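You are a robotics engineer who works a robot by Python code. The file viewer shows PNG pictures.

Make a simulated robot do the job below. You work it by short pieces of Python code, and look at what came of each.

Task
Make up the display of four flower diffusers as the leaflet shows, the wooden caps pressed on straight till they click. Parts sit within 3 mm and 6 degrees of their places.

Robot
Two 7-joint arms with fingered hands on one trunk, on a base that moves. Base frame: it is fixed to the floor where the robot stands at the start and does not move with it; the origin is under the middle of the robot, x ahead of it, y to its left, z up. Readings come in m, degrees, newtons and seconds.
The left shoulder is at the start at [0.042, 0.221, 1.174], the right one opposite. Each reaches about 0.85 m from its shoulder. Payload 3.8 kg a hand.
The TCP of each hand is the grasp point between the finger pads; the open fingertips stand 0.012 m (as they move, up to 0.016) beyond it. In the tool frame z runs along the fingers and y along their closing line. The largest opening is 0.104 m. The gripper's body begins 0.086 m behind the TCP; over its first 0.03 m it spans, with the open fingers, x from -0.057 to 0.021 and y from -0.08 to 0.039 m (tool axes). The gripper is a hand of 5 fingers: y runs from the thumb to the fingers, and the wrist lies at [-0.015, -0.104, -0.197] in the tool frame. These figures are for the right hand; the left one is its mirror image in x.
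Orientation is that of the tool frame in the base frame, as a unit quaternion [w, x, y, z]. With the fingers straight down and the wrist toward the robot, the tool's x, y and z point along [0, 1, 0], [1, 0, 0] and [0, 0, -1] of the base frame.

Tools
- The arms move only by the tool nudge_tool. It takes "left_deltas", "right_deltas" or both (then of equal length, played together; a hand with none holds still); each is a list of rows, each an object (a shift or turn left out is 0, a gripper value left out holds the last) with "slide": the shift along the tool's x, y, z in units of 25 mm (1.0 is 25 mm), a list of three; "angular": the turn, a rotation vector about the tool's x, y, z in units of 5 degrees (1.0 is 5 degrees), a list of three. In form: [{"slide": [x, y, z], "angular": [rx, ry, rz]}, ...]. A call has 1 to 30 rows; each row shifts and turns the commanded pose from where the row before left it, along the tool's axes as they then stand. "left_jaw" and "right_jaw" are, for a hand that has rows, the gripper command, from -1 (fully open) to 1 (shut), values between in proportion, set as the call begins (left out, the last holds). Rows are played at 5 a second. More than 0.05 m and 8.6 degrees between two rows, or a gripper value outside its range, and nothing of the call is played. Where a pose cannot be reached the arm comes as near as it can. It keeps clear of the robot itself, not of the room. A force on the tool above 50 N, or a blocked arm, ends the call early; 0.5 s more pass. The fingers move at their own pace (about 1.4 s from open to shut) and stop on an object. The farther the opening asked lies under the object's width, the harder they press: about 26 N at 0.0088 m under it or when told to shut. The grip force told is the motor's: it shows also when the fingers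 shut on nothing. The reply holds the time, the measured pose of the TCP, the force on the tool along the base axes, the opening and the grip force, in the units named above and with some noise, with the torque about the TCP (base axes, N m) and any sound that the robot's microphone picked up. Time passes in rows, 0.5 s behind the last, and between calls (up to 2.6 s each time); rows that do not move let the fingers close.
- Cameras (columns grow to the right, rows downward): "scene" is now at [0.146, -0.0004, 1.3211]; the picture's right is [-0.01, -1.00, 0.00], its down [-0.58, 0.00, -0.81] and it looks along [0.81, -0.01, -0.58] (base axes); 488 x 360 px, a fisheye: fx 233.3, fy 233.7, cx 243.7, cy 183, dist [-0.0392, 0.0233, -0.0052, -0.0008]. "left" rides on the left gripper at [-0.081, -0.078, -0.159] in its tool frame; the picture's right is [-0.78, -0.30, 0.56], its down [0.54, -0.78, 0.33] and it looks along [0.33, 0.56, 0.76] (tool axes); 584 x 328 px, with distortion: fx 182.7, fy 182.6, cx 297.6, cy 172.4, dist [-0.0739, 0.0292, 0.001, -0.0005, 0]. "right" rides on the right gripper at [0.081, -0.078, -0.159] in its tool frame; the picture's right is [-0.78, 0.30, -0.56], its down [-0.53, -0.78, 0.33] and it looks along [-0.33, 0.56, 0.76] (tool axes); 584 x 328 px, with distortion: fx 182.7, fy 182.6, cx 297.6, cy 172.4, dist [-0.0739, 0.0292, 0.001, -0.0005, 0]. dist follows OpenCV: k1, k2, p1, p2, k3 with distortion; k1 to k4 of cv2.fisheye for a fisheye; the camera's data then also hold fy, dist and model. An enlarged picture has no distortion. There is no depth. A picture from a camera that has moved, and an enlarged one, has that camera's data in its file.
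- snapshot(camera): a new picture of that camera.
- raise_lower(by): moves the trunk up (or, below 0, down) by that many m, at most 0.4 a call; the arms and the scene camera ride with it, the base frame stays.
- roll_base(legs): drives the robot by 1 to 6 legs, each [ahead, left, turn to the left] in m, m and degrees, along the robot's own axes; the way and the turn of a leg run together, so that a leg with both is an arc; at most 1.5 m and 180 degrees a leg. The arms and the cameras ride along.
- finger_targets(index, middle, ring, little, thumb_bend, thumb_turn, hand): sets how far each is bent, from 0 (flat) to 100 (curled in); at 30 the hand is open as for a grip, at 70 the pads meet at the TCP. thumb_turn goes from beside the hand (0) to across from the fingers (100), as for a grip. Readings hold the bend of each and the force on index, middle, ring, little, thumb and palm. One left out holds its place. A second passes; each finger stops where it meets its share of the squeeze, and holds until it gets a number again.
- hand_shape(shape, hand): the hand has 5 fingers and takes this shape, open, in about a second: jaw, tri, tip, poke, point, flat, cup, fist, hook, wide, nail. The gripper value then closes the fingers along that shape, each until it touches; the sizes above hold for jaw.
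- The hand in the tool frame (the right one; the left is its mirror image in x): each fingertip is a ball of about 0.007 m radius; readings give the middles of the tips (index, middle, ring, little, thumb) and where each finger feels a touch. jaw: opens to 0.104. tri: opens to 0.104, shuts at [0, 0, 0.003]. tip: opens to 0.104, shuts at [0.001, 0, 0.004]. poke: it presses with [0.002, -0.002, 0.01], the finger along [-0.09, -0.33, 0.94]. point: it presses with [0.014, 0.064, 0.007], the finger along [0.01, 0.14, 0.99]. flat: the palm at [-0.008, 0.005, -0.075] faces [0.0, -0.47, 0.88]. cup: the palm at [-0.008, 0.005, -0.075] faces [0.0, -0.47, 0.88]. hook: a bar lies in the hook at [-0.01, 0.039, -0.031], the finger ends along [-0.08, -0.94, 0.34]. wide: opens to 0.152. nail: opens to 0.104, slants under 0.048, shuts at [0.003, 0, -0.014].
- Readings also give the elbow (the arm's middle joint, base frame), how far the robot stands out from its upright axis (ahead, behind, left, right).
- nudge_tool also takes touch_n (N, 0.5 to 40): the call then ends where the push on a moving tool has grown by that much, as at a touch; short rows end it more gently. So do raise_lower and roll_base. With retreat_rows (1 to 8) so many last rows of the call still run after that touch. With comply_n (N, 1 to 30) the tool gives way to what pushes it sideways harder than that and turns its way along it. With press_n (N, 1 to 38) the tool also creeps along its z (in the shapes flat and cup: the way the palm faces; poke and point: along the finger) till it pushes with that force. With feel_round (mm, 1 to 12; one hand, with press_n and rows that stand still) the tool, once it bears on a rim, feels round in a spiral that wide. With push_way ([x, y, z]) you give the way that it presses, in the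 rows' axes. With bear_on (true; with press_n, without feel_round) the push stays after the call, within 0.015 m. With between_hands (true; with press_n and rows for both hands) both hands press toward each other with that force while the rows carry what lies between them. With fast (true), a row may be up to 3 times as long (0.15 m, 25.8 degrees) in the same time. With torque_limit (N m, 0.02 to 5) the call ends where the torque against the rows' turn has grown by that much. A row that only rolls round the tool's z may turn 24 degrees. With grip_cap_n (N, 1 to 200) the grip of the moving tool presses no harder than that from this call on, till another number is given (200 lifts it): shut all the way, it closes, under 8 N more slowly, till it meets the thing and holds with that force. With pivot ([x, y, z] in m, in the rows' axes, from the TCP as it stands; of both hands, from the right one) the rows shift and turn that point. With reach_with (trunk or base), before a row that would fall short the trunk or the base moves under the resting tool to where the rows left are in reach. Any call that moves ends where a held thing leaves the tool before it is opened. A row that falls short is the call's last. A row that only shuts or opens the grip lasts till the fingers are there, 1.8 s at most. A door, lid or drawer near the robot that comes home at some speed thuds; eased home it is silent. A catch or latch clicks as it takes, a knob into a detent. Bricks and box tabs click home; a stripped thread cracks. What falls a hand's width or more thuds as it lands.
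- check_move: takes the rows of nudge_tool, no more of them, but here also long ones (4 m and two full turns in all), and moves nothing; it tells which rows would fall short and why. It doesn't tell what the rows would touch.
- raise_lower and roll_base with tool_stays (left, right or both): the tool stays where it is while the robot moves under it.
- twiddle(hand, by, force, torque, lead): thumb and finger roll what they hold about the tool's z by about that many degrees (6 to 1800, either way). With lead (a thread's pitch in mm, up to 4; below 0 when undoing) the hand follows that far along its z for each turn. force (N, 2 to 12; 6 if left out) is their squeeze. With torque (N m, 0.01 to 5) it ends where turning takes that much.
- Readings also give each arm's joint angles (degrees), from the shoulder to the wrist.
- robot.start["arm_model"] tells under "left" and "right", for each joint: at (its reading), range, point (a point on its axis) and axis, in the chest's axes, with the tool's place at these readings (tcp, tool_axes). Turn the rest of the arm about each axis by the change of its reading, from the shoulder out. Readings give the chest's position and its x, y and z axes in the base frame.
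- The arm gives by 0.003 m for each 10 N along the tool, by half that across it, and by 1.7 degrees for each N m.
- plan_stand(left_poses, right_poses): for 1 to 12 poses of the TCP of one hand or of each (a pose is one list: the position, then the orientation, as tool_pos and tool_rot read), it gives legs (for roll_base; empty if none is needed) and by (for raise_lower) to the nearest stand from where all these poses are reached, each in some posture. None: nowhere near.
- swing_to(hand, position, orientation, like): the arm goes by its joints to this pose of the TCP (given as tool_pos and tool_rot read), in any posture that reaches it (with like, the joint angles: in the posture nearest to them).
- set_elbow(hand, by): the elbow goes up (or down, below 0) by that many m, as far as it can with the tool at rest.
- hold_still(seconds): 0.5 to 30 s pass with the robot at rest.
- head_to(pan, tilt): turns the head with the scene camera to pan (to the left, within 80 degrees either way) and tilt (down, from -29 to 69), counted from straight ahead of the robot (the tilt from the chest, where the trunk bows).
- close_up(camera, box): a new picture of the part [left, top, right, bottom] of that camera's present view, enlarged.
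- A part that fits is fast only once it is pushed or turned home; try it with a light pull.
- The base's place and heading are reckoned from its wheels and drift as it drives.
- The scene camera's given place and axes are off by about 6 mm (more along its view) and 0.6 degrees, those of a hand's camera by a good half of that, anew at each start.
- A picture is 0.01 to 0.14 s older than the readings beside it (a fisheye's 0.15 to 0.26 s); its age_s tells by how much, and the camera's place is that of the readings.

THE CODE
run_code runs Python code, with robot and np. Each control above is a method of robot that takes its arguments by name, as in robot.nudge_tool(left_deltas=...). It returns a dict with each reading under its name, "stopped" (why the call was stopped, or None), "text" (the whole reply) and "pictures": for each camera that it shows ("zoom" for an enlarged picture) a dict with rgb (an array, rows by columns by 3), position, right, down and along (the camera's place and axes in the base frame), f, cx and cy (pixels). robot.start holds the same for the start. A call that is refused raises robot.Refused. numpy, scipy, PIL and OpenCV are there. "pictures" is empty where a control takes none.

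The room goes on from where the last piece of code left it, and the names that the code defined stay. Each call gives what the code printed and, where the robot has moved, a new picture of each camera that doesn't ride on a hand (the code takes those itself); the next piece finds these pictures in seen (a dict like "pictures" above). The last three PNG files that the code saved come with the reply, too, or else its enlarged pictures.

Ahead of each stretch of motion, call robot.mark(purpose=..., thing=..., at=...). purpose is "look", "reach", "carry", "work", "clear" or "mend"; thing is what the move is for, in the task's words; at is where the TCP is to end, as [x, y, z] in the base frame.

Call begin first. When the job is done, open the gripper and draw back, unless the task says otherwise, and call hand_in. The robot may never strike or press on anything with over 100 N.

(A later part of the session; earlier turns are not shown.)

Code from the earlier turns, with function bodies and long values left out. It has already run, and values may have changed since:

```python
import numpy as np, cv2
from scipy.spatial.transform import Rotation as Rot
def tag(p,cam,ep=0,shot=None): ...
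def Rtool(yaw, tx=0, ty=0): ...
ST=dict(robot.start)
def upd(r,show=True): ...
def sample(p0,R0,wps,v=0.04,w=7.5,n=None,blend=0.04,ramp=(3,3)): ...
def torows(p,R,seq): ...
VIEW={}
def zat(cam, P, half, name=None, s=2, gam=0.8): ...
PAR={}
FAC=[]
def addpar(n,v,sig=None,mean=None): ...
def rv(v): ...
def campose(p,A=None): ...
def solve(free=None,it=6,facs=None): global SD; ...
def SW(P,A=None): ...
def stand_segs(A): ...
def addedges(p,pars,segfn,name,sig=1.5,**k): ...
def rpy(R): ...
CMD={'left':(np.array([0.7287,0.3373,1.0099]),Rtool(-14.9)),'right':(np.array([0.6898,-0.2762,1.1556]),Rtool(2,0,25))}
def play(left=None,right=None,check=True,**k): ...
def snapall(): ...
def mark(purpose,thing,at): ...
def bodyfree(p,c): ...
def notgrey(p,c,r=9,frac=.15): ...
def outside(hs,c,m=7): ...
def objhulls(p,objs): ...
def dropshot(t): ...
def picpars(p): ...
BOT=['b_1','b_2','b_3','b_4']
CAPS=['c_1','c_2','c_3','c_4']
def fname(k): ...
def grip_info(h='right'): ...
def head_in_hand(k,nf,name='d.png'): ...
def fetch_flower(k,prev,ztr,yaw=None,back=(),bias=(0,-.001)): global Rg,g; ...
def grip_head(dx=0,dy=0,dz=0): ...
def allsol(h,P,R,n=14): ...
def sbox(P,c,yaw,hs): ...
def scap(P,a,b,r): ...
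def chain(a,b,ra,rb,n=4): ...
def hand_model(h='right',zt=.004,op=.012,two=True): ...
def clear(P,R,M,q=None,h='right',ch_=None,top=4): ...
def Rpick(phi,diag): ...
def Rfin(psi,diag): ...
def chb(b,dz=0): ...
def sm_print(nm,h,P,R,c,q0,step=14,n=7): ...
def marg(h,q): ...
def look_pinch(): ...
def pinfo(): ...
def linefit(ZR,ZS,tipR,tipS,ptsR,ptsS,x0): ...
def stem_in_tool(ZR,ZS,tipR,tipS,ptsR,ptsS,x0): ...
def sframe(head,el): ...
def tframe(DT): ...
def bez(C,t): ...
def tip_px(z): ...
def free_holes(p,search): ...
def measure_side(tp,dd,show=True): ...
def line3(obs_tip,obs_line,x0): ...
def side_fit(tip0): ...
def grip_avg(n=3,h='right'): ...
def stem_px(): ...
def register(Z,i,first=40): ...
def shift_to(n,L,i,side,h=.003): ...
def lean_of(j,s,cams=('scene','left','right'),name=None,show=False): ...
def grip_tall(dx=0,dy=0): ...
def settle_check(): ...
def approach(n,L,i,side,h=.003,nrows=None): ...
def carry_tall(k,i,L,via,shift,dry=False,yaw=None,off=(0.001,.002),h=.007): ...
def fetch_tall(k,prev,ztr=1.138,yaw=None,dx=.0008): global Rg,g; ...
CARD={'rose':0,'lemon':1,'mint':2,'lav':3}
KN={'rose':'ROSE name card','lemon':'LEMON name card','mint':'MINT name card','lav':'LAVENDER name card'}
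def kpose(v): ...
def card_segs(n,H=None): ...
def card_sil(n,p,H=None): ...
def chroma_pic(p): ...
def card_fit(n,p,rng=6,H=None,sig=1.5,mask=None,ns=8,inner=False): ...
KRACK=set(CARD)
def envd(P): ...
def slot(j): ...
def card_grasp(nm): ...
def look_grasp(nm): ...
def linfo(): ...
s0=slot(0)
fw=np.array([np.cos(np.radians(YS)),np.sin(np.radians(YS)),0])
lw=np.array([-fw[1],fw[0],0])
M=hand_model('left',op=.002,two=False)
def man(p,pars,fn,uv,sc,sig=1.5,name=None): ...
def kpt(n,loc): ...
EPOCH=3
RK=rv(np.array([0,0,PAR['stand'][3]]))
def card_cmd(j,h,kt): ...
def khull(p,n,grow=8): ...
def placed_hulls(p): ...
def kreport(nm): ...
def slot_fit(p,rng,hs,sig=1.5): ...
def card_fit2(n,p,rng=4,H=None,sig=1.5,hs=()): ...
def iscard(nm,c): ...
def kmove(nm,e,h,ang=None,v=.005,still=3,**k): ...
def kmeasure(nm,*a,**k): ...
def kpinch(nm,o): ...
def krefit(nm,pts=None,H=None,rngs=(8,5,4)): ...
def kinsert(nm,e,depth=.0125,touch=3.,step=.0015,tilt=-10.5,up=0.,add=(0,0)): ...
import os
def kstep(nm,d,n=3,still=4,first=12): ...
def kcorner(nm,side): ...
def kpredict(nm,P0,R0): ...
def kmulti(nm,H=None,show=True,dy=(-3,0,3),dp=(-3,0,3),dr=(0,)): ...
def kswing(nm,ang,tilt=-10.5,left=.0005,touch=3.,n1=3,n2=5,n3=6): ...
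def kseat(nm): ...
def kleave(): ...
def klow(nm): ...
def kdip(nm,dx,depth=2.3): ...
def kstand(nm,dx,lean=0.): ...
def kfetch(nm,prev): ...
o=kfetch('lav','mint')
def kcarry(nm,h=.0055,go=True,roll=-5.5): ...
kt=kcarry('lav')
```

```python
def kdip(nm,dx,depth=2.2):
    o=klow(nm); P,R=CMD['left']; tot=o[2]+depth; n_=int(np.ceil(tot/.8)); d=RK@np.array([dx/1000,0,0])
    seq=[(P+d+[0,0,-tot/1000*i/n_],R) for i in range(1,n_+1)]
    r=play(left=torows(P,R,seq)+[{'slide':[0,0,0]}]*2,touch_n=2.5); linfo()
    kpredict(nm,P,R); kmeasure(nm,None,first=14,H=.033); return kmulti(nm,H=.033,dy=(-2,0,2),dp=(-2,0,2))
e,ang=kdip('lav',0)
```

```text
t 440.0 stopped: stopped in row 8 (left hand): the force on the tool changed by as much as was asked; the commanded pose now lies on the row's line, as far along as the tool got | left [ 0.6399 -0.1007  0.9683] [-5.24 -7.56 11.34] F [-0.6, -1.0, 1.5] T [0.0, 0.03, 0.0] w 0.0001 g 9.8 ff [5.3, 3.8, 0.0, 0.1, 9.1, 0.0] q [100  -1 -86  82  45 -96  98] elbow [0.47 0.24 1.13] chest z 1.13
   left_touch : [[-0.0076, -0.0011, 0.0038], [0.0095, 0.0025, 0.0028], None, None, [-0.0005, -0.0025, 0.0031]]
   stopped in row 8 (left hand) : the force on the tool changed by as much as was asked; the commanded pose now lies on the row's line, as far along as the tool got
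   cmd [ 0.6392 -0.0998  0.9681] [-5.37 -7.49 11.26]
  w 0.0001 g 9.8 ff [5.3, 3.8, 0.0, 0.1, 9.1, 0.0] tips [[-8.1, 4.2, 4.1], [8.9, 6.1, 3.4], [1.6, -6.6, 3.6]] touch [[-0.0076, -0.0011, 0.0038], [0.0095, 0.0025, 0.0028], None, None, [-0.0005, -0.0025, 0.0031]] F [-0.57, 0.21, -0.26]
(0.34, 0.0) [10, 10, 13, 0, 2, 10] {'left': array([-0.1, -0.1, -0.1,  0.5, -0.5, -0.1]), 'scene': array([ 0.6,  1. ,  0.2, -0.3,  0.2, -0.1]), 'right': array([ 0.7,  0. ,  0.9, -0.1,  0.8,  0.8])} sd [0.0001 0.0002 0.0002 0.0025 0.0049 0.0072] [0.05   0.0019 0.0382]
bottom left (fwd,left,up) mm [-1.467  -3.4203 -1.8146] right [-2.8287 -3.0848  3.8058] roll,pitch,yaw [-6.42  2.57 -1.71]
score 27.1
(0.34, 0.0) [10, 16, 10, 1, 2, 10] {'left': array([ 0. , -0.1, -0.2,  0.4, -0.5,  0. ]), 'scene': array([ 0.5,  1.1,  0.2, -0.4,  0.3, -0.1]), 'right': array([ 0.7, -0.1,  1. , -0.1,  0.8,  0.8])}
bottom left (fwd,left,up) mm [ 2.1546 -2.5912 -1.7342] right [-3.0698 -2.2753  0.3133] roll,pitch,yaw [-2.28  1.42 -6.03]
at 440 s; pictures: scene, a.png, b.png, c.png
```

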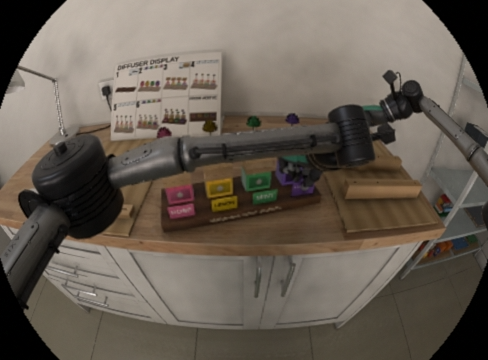

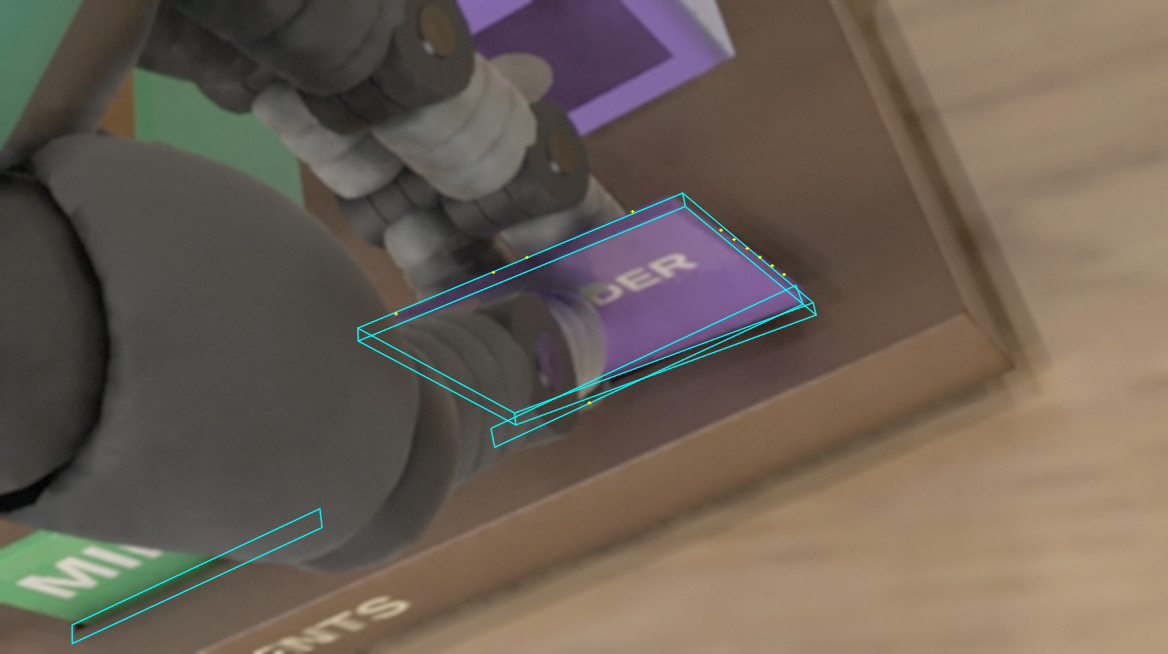

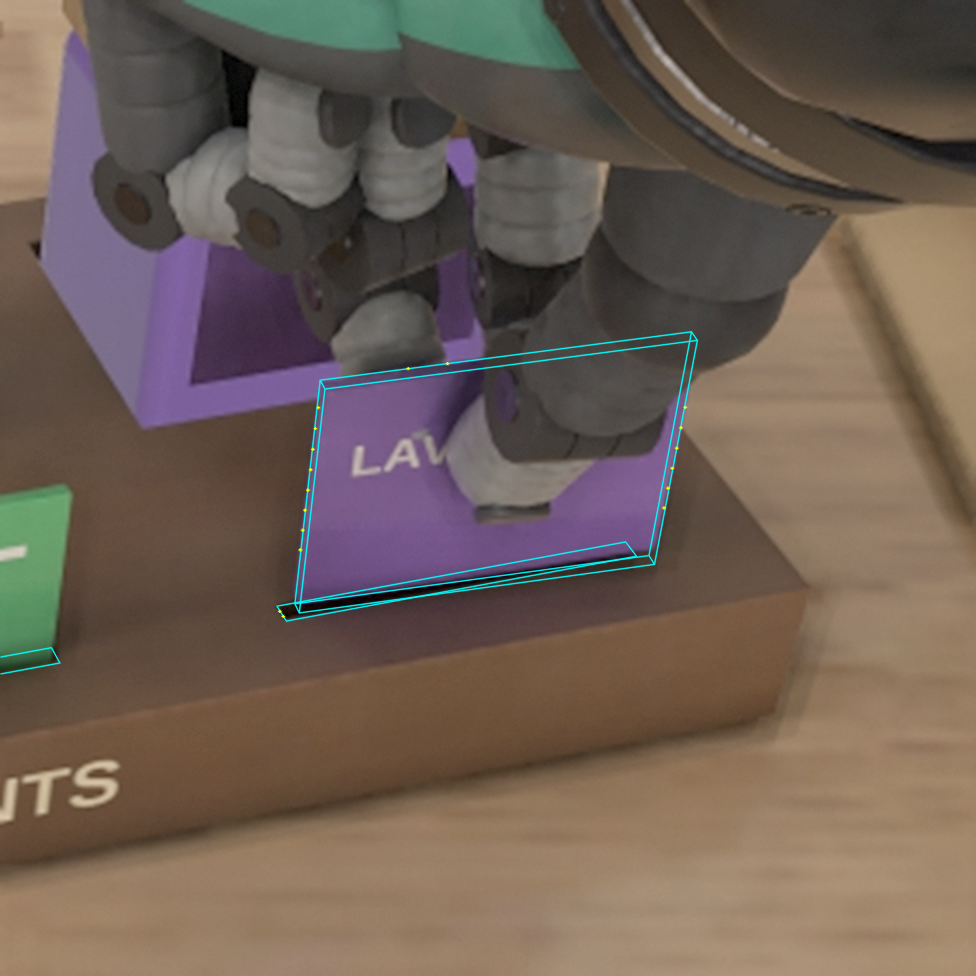

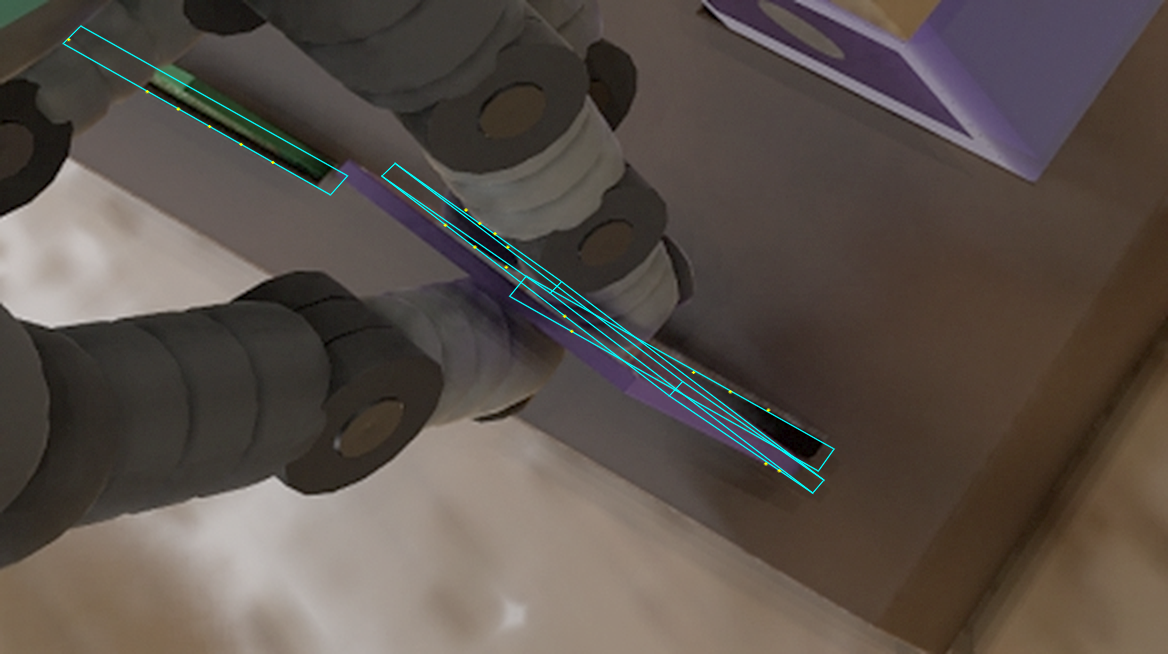

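```python
Z=KZ; shots=list({picpars(p)[1] for p in Z}); dropshot(ST['time'])
for s in shots: PAR[s][:]=0
pt,w,d,sx,sl,sw,b_,f_,hl=PAR['sdim']
def spt(L): L=np.array(L,float); return lambda A:SW(L,A)
y3=-1.5*pt; y2=-.5*pt
man(Z[2],['stand'],spt([[sx+sw/2,y3-sl/2,0],[sx-sw/2,y3-sl/2,0],[sx+sw/2,y2-sl/2,0],[sx-sw/2,y2-sl/2,0]]),[[823,443],[807,465],[334,168],[318,187]],1,sig=1,name='reg')
man(Z[1],['stand'],spt([[sx+sw/2,y3+sl/2,0],[sx-sw/2,y3+sl/2,0],[f_,-hl,0]]),[[277,605],[286,619],[808,586]],1,sig=1,name='reg')
man(Z[0],['stand'],spt([[f_,-hl,0]]),[[963,315]],1,sig=2,name='reg')
print(solve(free=shots),[PAR[s]*1000 for s in shots])
addpar('h_lav',np.r_[slot(3)+[0,0,.04]-lw*.001,PAR['stand'][3]-.08,-.03,-.04],[.005,.005,.005,.1,.1,.1])
e,ang=krefit('lav',[[([1,-1,0],[679,194]),([-1,-1,-1],[804,302])],[([-1,1,-1],[298,604]),([-1,-1,-1],[655,558]),([-1,1,0],[324,389])],[([1,1,0],[349,160]),([-1,1,0],[337,172]),([-1,-1,0],[625,391]),([-1,-1,-1],[792,474])]],rngs=(5,4,4))
```

```text
(0.54, 0.0) [array([-0.1378,  0.1804, -0.0215, -0.4454, -0.3716, -0.2643]), array([ 0.9464,  1.1738, -0.1738, -0.2835,  0.2159, -0.2302]), array([-0.3545, -0.0588,  0.5854,  0.0103,  0.1692, -0.6205])]
(0.29, 0.111)
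bottom left (fwd,left,up) mm [ 1.9541 -2.0783 -0.0056] right [-2.8699 -1.7644  2.8273] roll,pitch,yaw [-3.33 -1.56 -5.49]
(0.26, 0.01) [19, 24, 24, 3, 8, 11] {'left': array([-0.2,  0.5,  0. , -0.6, -0.2,  0.3]), 'scene': array([ 0.8,  1.2,  0.1, -0.2,  0.2, -0.2]), 'right': array([ 0. , -0.5,  0.3, -0.2,  0.1, -0.8])}
bottom left (fwd,left,up) mm [ 1.969  -2.1386  0.1205] right [-2.8081 -1.8341  2.8664] roll,pitch,yaw [-3.24 -1.92 -5.43]
at 440 s; pictures: a.png, b.png, c.png
```

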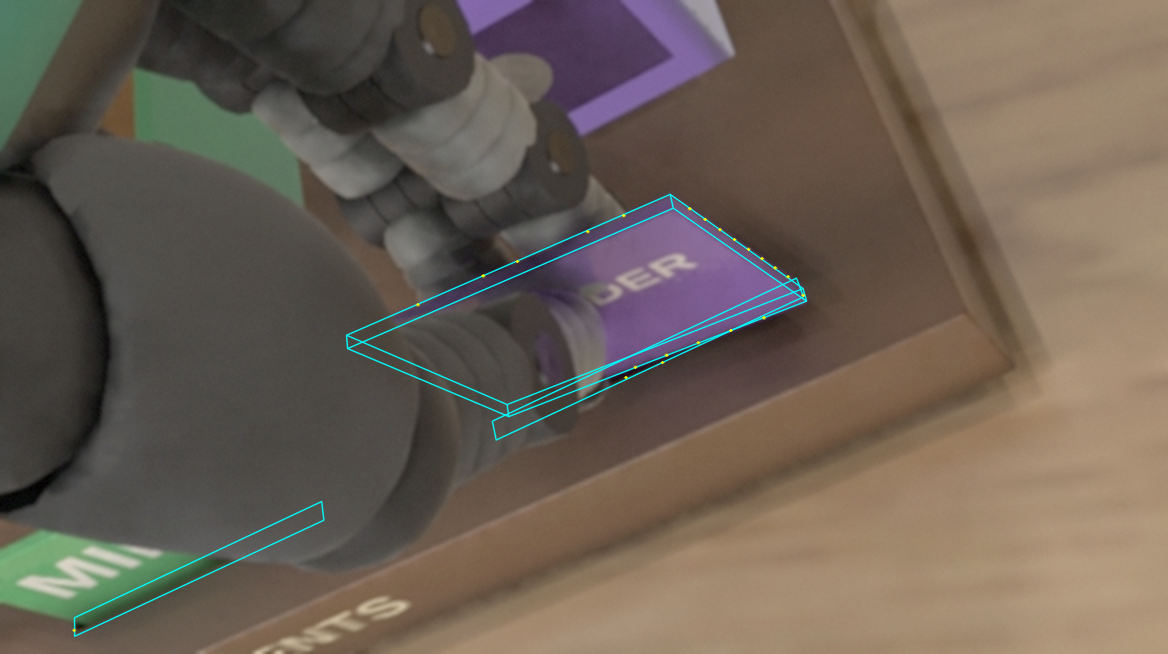

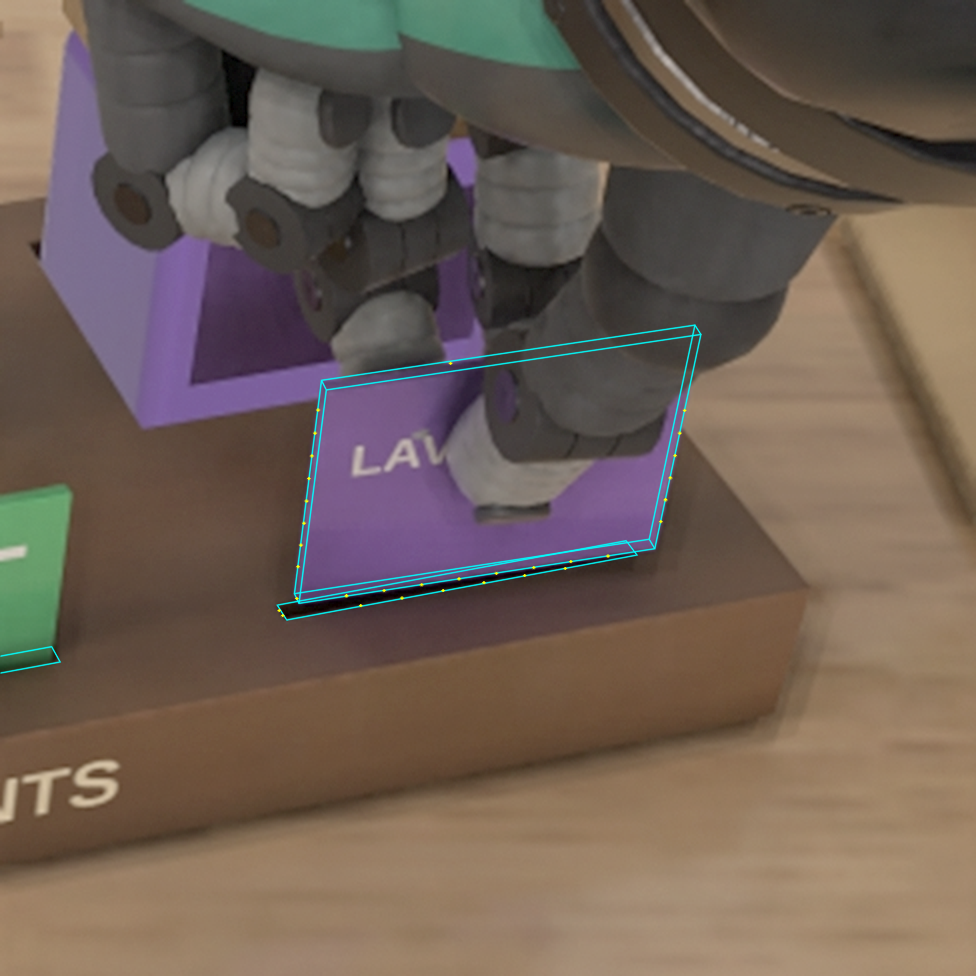

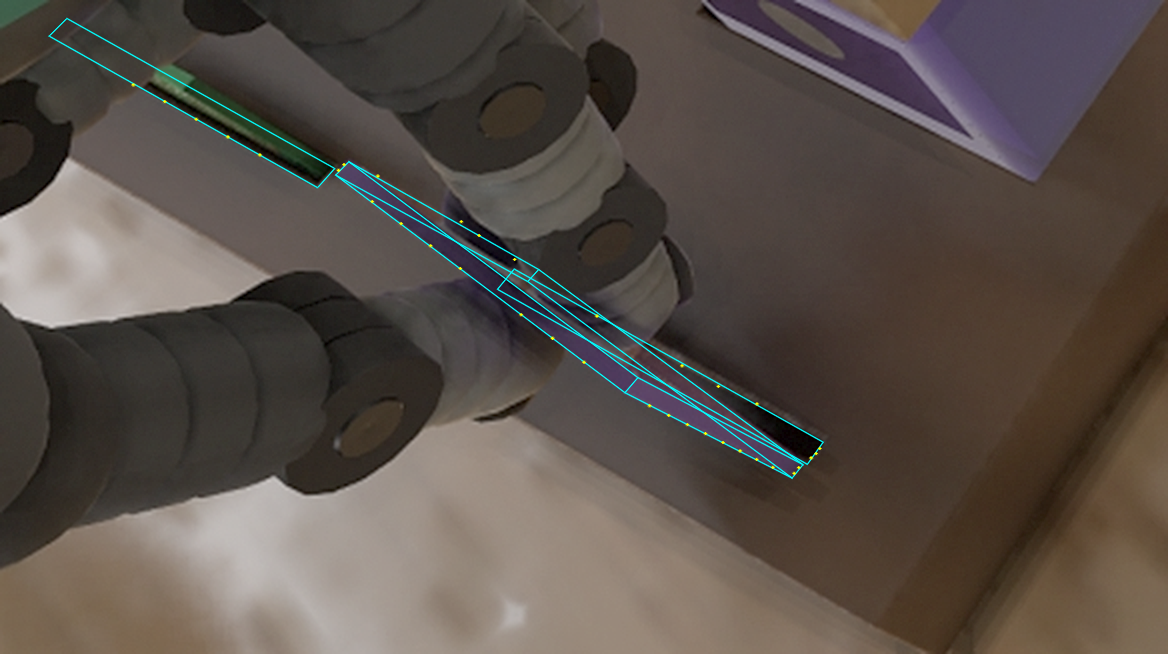

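```python
RPOSE=campose(KZ[2])
def fixright():
    p=VIEW['right']; z=tag(dict(p),'right',EPOCH,p['shot']) if 'cam' not in p else p
    sh=picpars(z)[1]; PAR[sh][:]=0; pos,R=campose(z); w=Rot.from_matrix(RPOSE[1]@R.T).as_rotvec(); addpar(sh,np.r_[w,RPOSE[0]-pos],[.0004]*3+[.0002]*3); return sh
def outline_fit(p,rng,hs): return addedges(p,['stand','sdim'],stand_segs,'outline',use=[32,33,34,35],rng=rng,ns=30,trim=.02,sig=3.,mask=lambda c:outside(hs,c) and bodyfree(p,c) and notgrey(p,c,r=14,frac=.3))
def kmeasure3(nm,new=True,H=None,zc=.018,**k):
    j=CARD[nm]; n='h_'+nm; s=slot(j); c=s+[0,0,zc]
    if new: snapall()
    FAC[:]=[f for f in FAC if f['name']!=n and not(f['name'] in('stand','outline','reg') and f['pic']['ep']>=3)]
    Z=[zat('left',c,.045),zat('scene',c,.045),zat('right',c,.045)]; globals()['KZ']=Z
    shots=[picpars(p)[1] for p in Z]; PAR[shots[0]][:]=np.array([-.2,.5,0,-.9,0,0])/1000; PAR[shots[1]][:]=np.array([.8,1.3,0,-.3,.2,-.2])/1000
    pos,R=(PAR[shots[2]].__setitem__(slice(None),0),campose(Z[2]))[1]; addpar(shots[2],np.r_[Rot.from_matrix(RPOSE[1]@R.T).as_rotvec(),RPOSE[0]-pos],[.0004]*3+[.0002]*3)
    for rng in(12,5):
        for p in Z[:2]: slot_fit(p,rng,[khull(p,n)]+placed_hulls(p)); outline_fit(p,rng,[khull(p,n)]+placed_hulls(p)+objhulls(p,BOT+CAPS))
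        solve(free=shots[:2],it=4)
    return kmulti(nm,H=H,**k)
mark('mend',KN['lav'],slot(3)+[0,0,.022])
P,R=CMD['left']; bc=(kcorner('lav',1)+kcorner('lav',-1))/2; seq=[(P+[0,0,.0018],R)]
for i in range(1,4):
    D=RK@rv(np.radians([-.8*i/3,0,3.*i/3]))@RK.T; seq.append((bc+RK@np.array([0,-.001*i/3,.0018+.0016*min(1,i/2)])+D@(P-bc),D@R))
r=play(left=torows(P,R,seq)+[{'slide':[0,0,0]}]*5); linfo()
kpredict('lav',P,R); PAR['h_lav'][5]-=.02; e,ang=kmeasure3('lav',dr=(-1.5,1.5))
```

```text
t 441.8 stopped: None | left [ 0.6396 -0.0994  0.9712] [-5.91 -7.37 14.16] F [0.0, 0.0, -0.9] T [-0.02, 0.04, 0.05] w 0.0001 g 9.9 ff [5.5, 3.9, 0.0, 0.0, 9.4, 0.0] q [100  -2 -86  81  44 -98 100] elbow [0.47 0.23 1.13] chest z 1.13
   left_mean force : [0.0, 0.26, -0.17]
   left_touch : [[-0.0092, -0.0013, 0.0023], [0.0104, 0.0019, 0.0033], None, None, [-0.0005, -0.0016, 0.003]]
   right_mean force : [-0.15, 0.0, -0.02]
   cmd [ 0.6392 -0.1004  0.9715] [-6.18 -7.43 14.37]
  w 0.0001 g 9.9 ff [5.5, 3.9, 0.0, 0.0, 9.4, 0.0] tips [[-9.6, 3.5, 3.4], [8.3, 6.7, 3.4], [0.0, -7.4, 3.6]] touch [[-0.0092, -0.0013, 0.0023], [0.0104, 0.0019, 0.0033], None, None, [-0.0005, -0.0016, 0.003]] F [0.0, 0.26, -0.17]
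score 46.5
(0.49, 0.0) [20, 24, 27, 7, 16, 10] {'scene': array([ 0.5,  1.4,  0.3, -0.4,  0.3, -0.2]), 'right': array([ 0.2, -0.6,  0.3, -0.5,  0.1, -0.9]), 'left': array([-0.1,  0.9,  1.3, -1.9,  0.7, -0.3])}
bottom left (fwd,left,up) mm [ 2.1102 -4.4318  2.2141] right [-1.2764 -3.9118  8.5589] roll,pitch,yaw [-7.4  -3.04 -3.7 ]
at 442 s; pictures: scene, a.png, b.png, c.png
```

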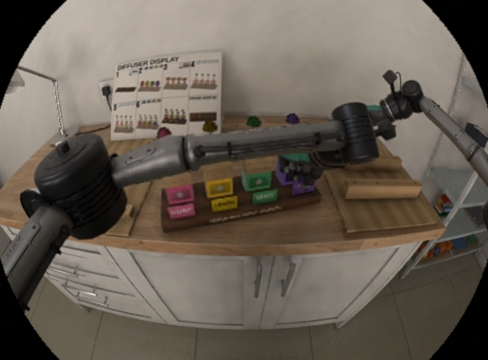

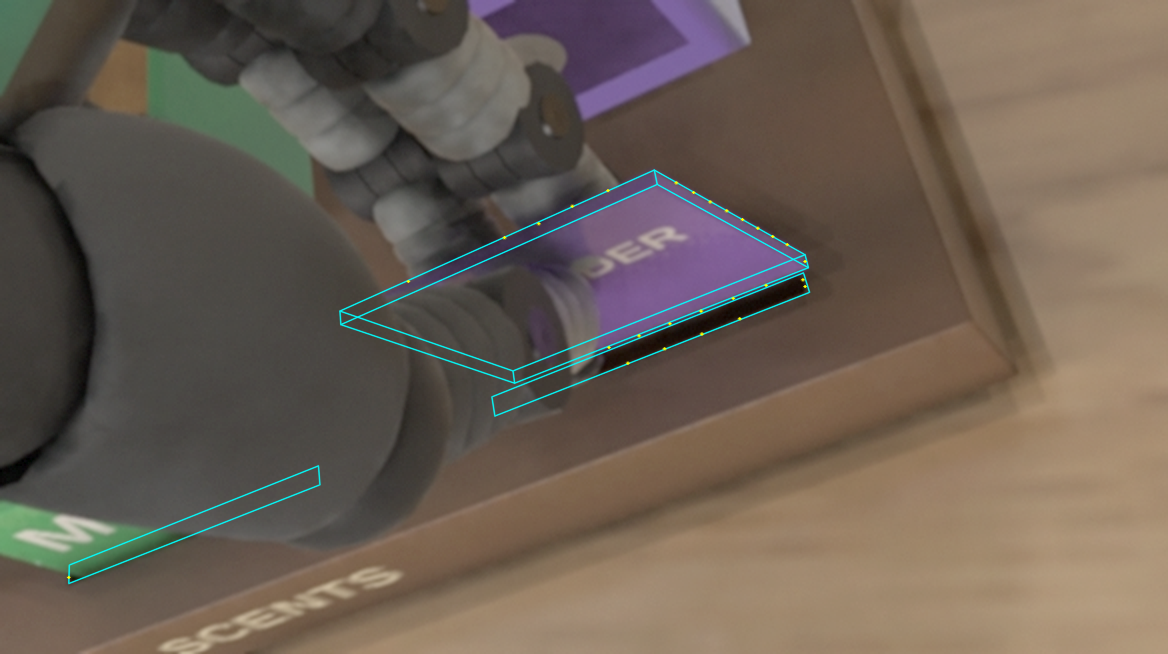

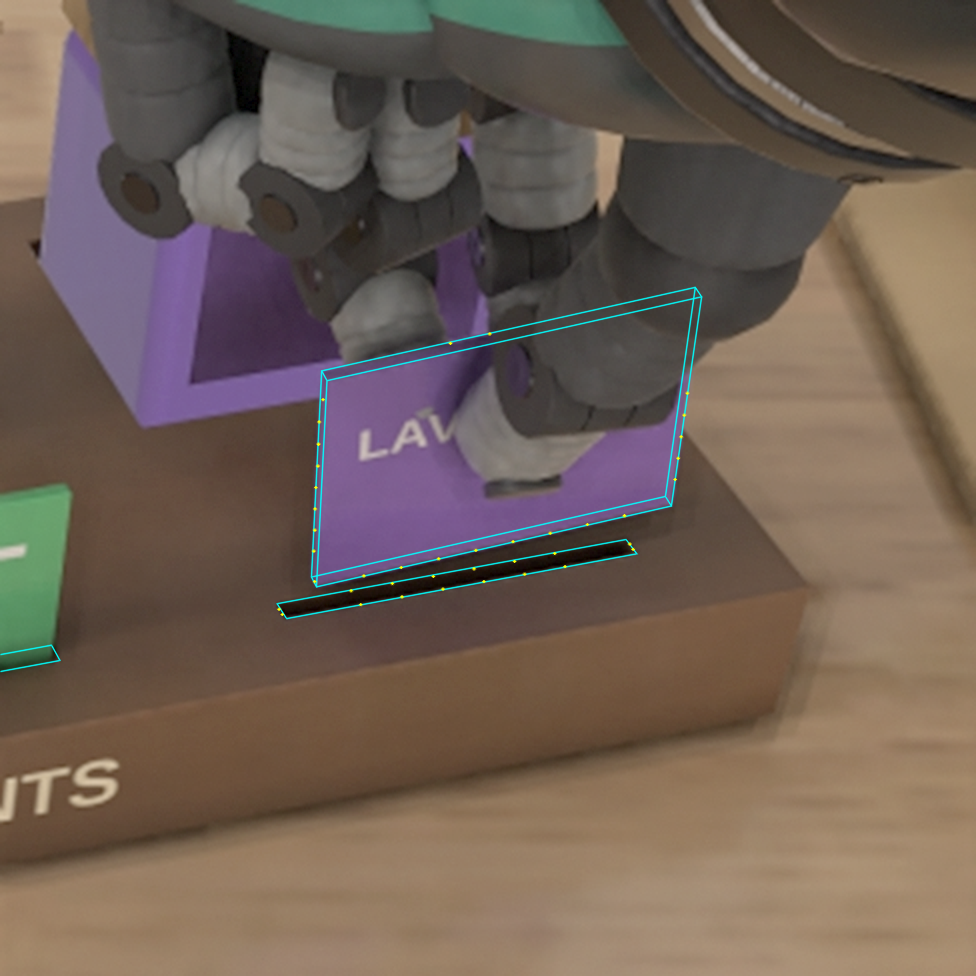

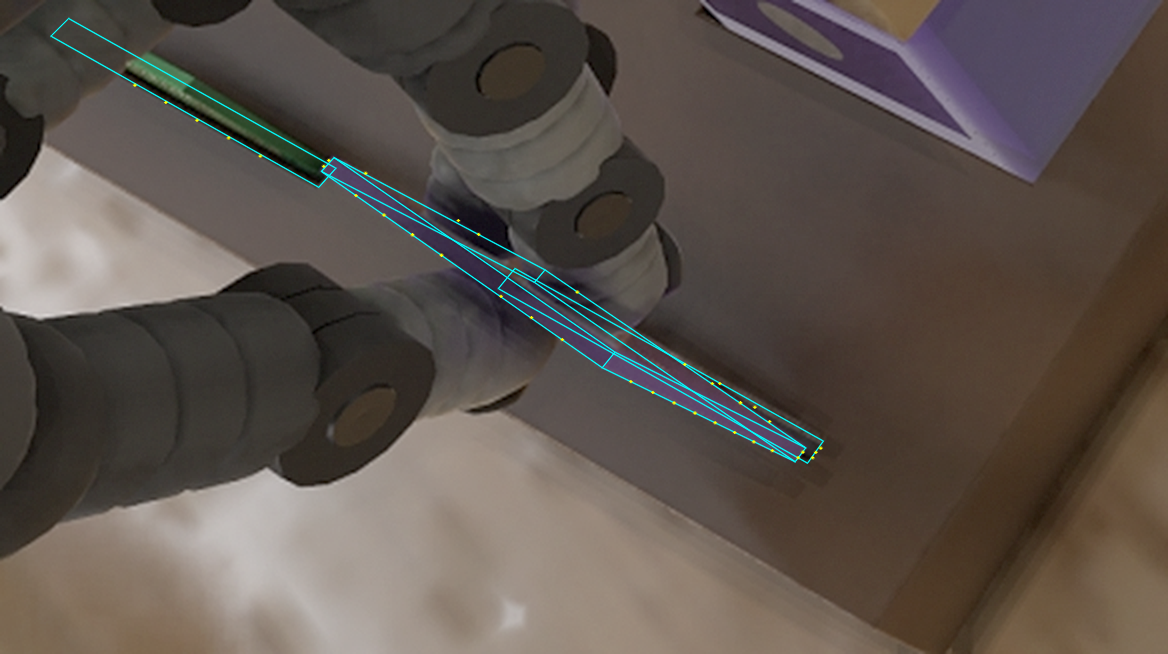

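```python
r=upd(robot.hold_still(seconds=1.)); linfo(); print(ST['left_bend'])
e,ang=kmeasure3('lav',dy=(-2,0),dp=(0,)); os.remove('a.png'); os.remove('b.png')
```

```text
w 0.0001 g 10.0 ff [5.6, 3.9, 0.0, 0.0, 9.4, 0.1] tips [[-9.6, 3.5, 3.4], [8.3, 6.7, 3.4], [0.0, -7.4, 3.6]] touch [[-0.0086, -0.0012, 0.0029], [0.0097, 0.0017, 0.0032], None, None, [-0.0001, -0.0025, 0.0025]] F [-0.04, -0.24, 0.06]
[71.0, 70.0, 100.0, 100.0, 70.0, 100.0]
score 47.2
(0.46, 0.0) [20, 23, 26, 7, 16, 10] {'scene': array([ 0.5,  1.3,  0.3, -0.4,  0.3, -0.2]), 'right': array([ 0.2, -0.6,  0.2, -0.5,  0.1, -0.9]), 'left': array([-0.1,  0.9,  1.4, -1.9,  0.7, -0.4])}
bottom left (fwd,left,up) mm [ 2.1412 -4.4192  2.1654] right [-1.2548 -3.892   8.5609] roll,pitch,yaw [-7.46 -3.03 -3.71]
at 443 s; pictures: scene, c.png
```

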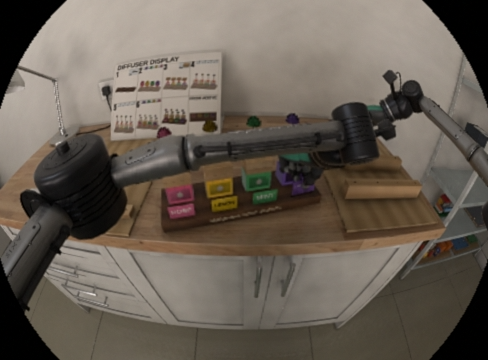

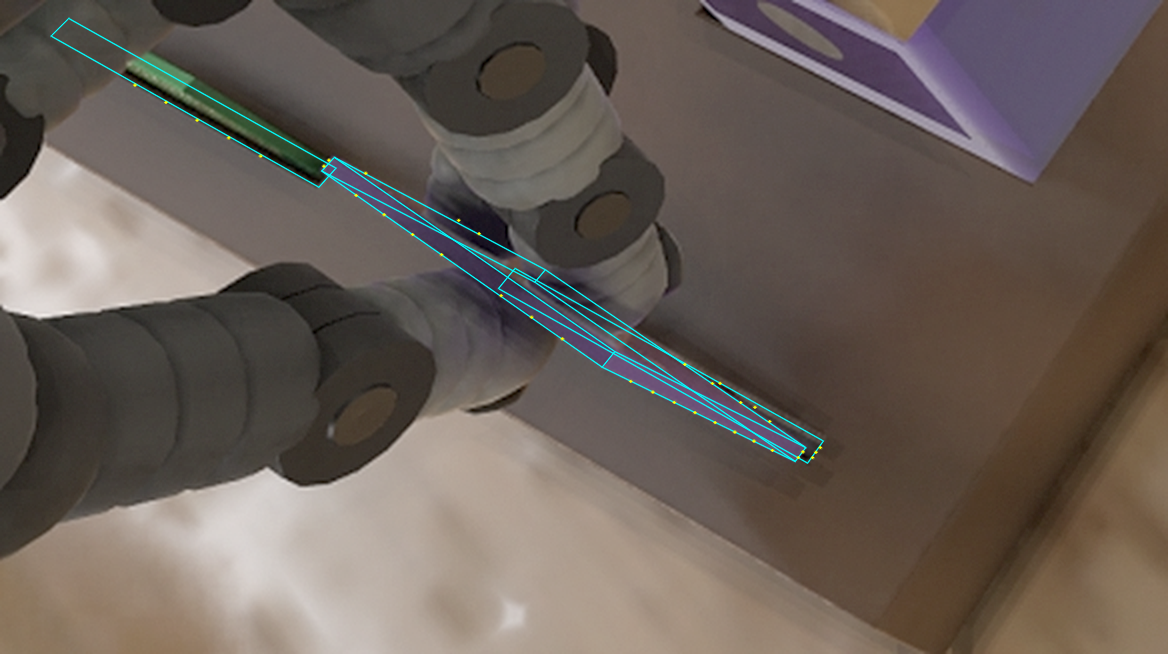

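```python
mark('carry',KN['lav'],slot(3)+[0,0,.022])
P,R=CMD['left']; bc=(kcorner('lav',1)+kcorner('lav',-1))/2; seq=[]
for i in range(1,4):
    D=RK@rv(np.radians([0,0,2.7*i/3]))@RK.T; seq.append((bc+RK@np.array([-.0005,.0005,-.0005])*i/3+D@(P-bc),D@R))
r=play(left=torows(P,R,seq)+[{'slide':[0,0,0]}]*4); linfo()
kpredict('lav',P,R); e,ang=kmeasure3('lav',dy=(-2,0,2),dp=(-2,0,2)); os.remove('a.png')
```

```text
t 444.3 stopped: None | left [ 0.6388 -0.0992  0.9699] [-5.86 -7.34 17.03] F [0.6, 0.6, 0.5] T [0.0, -0.02, 0.01] w 0.0001 g 10.1 ff [5.3, 3.6, 0.0, 0.0, 8.9, 0.0] q [102  -3 -88  80  48 -98 104] elbow [0.47 0.22 1.14] chest z 1.1312
   left_mean force : [-0.03, 0.03, -0.18]
   left_touch : [[-0.0082, -0.0006, 0.0034], [0.0104, 0.0014, 0.0028], None, None, [-0.0013, -0.0021, 0.003]]
   right_mean force : [-0.09, 0.12, 0.12]
   cmd [ 0.6384 -0.1     0.971 ] [-6.18 -7.43 17.07]
  w 0.0001 g 10.1 ff [5.3, 3.6, 0.0, 0.0, 8.9, 0.0] tips [[-8.3, 4.0, 3.8], [8.3, 6.7, 3.4], [0.0, -7.4, 3.6]] touch [[-0.0082, -0.0006, 0.0034], [0.0104, 0.0014, 0.0028], None, None, [-0.0013, -0.0021, 0.003]] F [-0.03, 0.03, -0.18]
score 57.0
(0.3, 0.008) [12, 21, 34, 4, 12, 11] {'scene': array([ 0.5,  1.3,  0.3, -0.3,  0. , -0.4]), 'right': array([ 0.1, -0.4,  0.4, -0.3,  0. , -0.9]), 'left': array([ 0.2,  0.5,  0.1, -1.9,  0.7,  1.4])}
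bottom left (fwd,left,up) mm [-0.4959 -3.9497  1.6296] right [ 0.3415 -3.6665  6.8772] roll,pitch,yaw [-6.   -3.1   1.12]
at 444 s; pictures: scene, b.png, c.png
```

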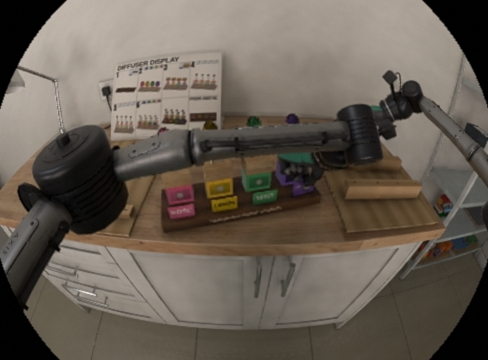

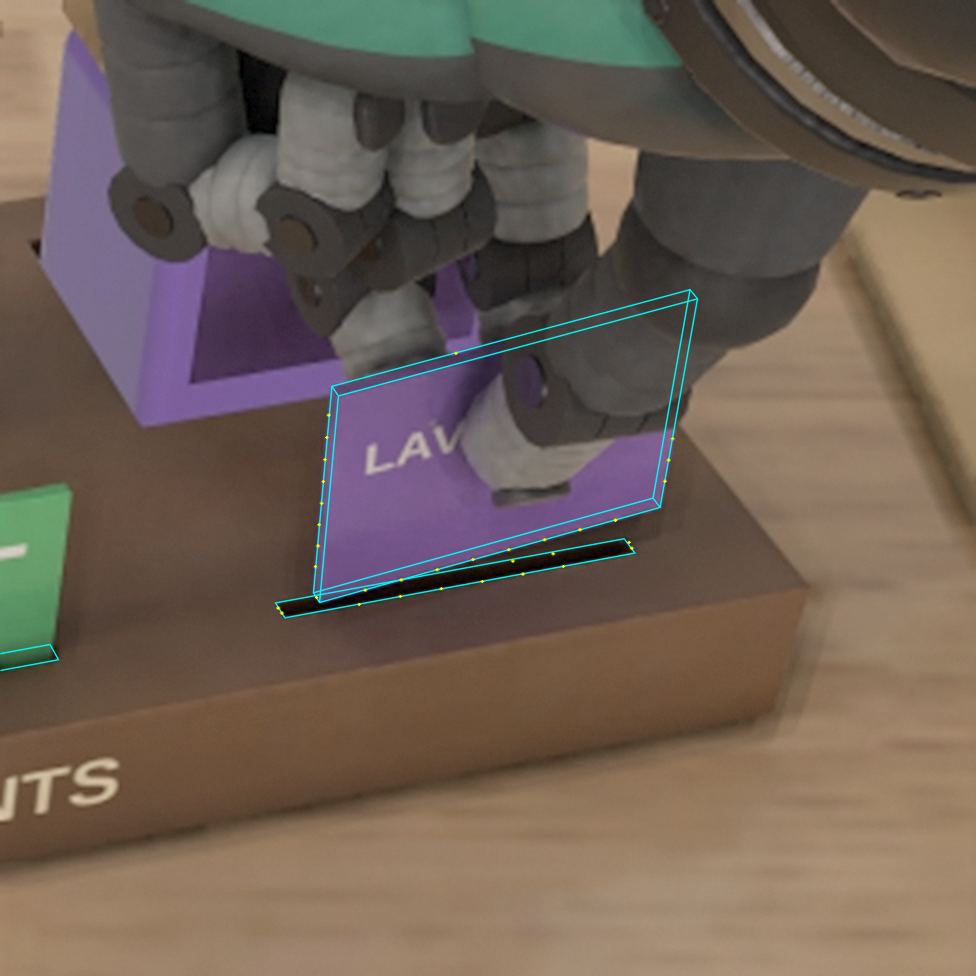

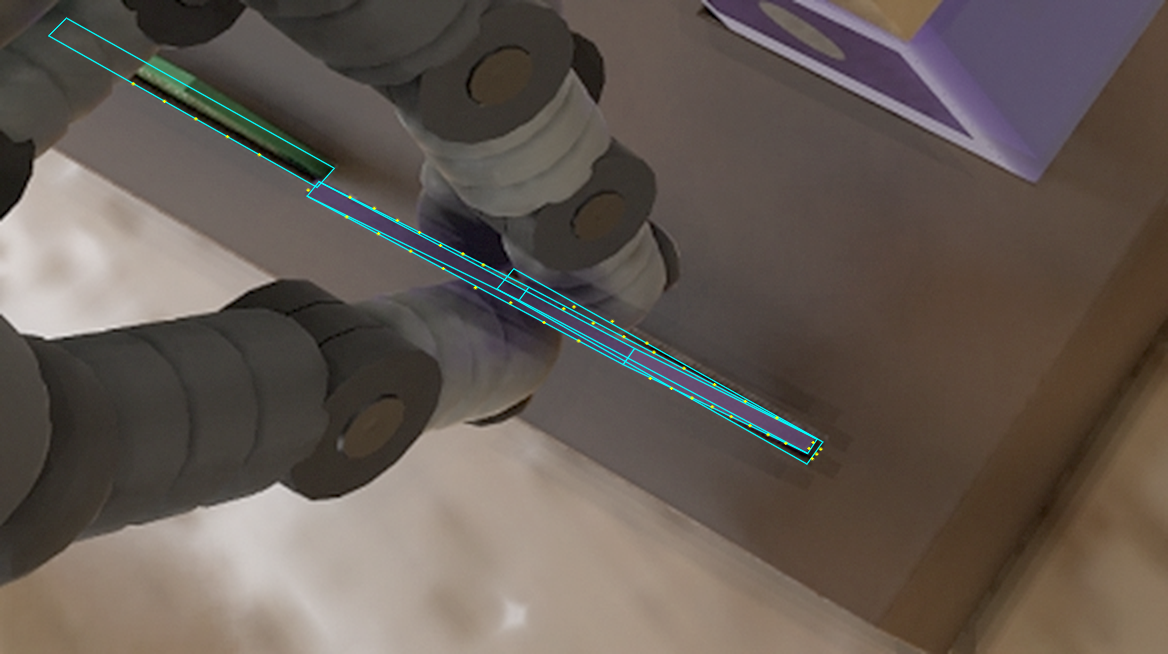

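```python
def kstep3(nm,d,n=2,still=3):
    P,R=CMD['left']; d=RK@np.array(d)/1000
    r=play(left=torows(P,R,[(P+d*i/n,R) for i in range(1,n+1)])+[{'slide':[0,0,0]}]*still); linfo()
    kpredict(nm,P,R); return kmeasure3(nm,dy=(-2,0,2),dp=(-2,0,2))
e,ang=kstep3('lav',[.4,0,-.8]); os.remove('a.png'); os.remove('b.png')
```

```text
t 445.4 stopped: None | left [ 0.6402 -0.1008  0.9712] [-5.86 -7.34 17.03] F [-0.1, 0.6, 0.5] T [-0.02, -0.01, 0.03] w 0.0001 g 10.2 ff [5.3, 3.6, 0.0, 0.0, 8.9, 0.0] q [102  -3 -88  80  48 -98 104] elbow [0.47 0.22 1.14] chest z 1.1312
   left_mean force : [0.15, 0.02, 0.28]
   left_touch : [[-0.008, -0.0008, 0.0038], [0.0102, 0.0026, 0.0028], None, None, [-0.0004, -0.0014, 0.0032]]
   right_mean force : [-0.15, 0.08, -0.1]
   cmd [ 0.6388 -0.0999  0.9702] [-6.18 -7.43 17.07]
  w 0.0001 g 10.2 ff [5.3, 3.6, 0.0, 0.0, 8.9, 0.0] tips [[-8.3, 4.0, 3.8], [8.3, 6.7, 3.4], [0.0, -7.4, 3.6]] touch [[-0.008, -0.0008, 0.0038], [0.0102, 0.0026, 0.0028], None, None, [-0.0004, -0.0014, 0.0032]] F [0.15, 0.02, 0.28]
score 48.1
(0.42, 0.0) [19, 21, 36, 7, 12, 10] {'right': array([ 0.1, -0.5,  0.2, -0.4,  0. , -0.8]), 'left': array([-0.3,  0.9,  1.5, -1.4,  0.8, -1. ]), 'scene': array([ 0.3,  1.5,  0.4, -0.4,  0.3, -0.3])}
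bottom left (fwd,left,up) mm [-0.254  -3.595   1.1207] right [ 0.5012 -3.3049  6.4451] roll,pitch,yaw [-6.09 -2.95  1.02]
at 445 s; pictures: scene, c.png
```

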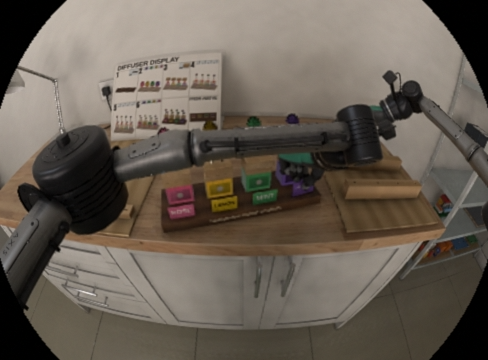

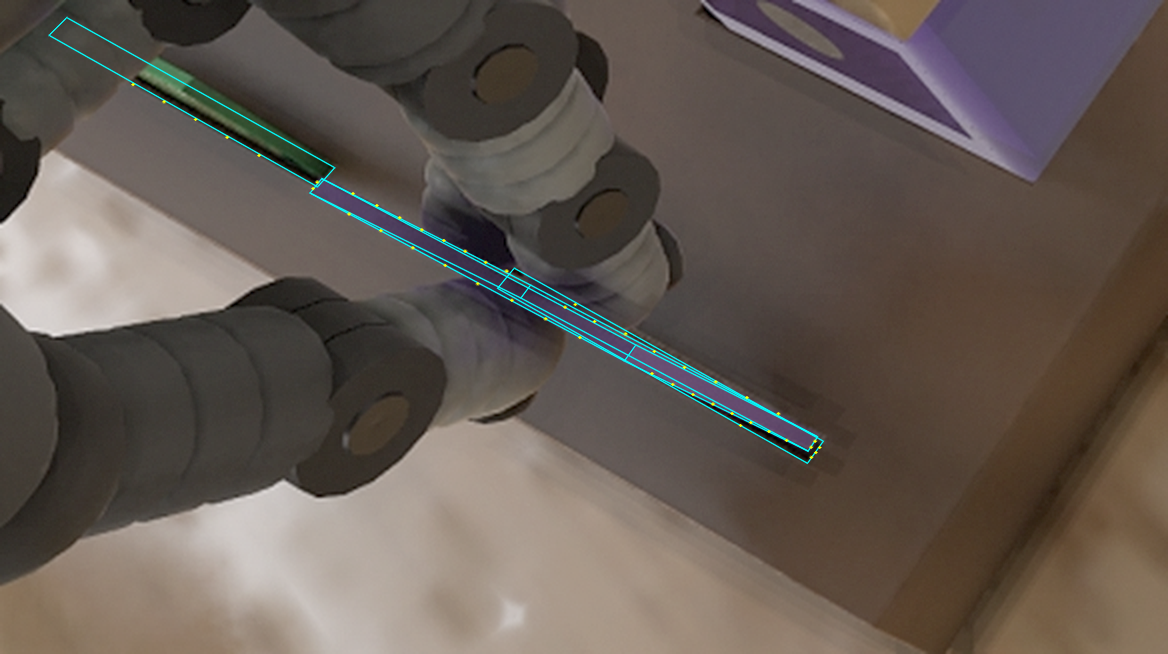

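```python
P,R=CMD['left']; seq=[(P+RK@np.array([a,0,-b])/1000,R) for a,b in((.25,.6),(.45,1.2),(.55,1.9),(.6,2.7),(.6,3.5))]
r=play(left=torows(P,R,seq)+[{'slide':[0,0,0]}]*2,touch_n=2.5); linfo()
kpredict('lav',P,R); e,ang=kmeasure3('lav',H=.033,dy=(-3,0,3),dp=(-2,0,2))
```

```text
t 447.0 stopped: None | left [ 0.6391 -0.1     0.9672] [-5.86 -7.34 17.03] F [0.8, -0.4, 0.3] T [-0.04, -0.03, 0.01] w 0.0001 g 10.1 ff [5.3, 3.6, 0.1, 0.0, 8.9, 0.0] q [102  -3 -89  80  47 -98 104] elbow [0.47 0.23 1.14] chest z 1.1312
   left_mean force : [0.07, -0.13, -0.39]
   left_touch : [[-0.0083, -0.0003, 0.0039], [0.01, 0.0016, 0.0034], None, None, [-0.001, -0.0028, 0.0025]]
   right_mean force : [0.21, -0.45, 0.1]
   cmd [ 0.6394 -0.0998  0.9667] [-6.18 -7.43 17.07]
  w 0.0001 g 10.1 ff [5.3, 3.6, 0.1, 0.0, 8.9, 0.0] tips [[-8.3, 4.0, 3.8], [8.3, 6.7, 3.4], [0.0, -7.4, 3.6]] touch [[-0.0083, -0.0003, 0.0039], [0.01, 0.0016, 0.0034], None, None, [-0.001, -0.0028, 0.0025]] F [0.07, -0.13, -0.39]
score 44.8
(0.28, 0.0) [13, 12, 26, 5, 7, 5] {'scene': array([ 0.4,  1.5,  0.3, -0.3,  0.2, -0.4]), 'right': array([-0.1, -0.6,  0.3, -0.3, -0.1, -0.9]), 'left': array([-0. ,  0.9,  0.9, -2.2,  0.7,  0.1])}
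bottom left (fwd,left,up) mm [ 0.0214 -3.3936 -2.4965] right [ 0.7121 -3.1129  2.7488] roll,pitch,yaw [-6.   -2.99  0.95]
at 447 s; pictures: scene, a.png, b.png, c.png
```

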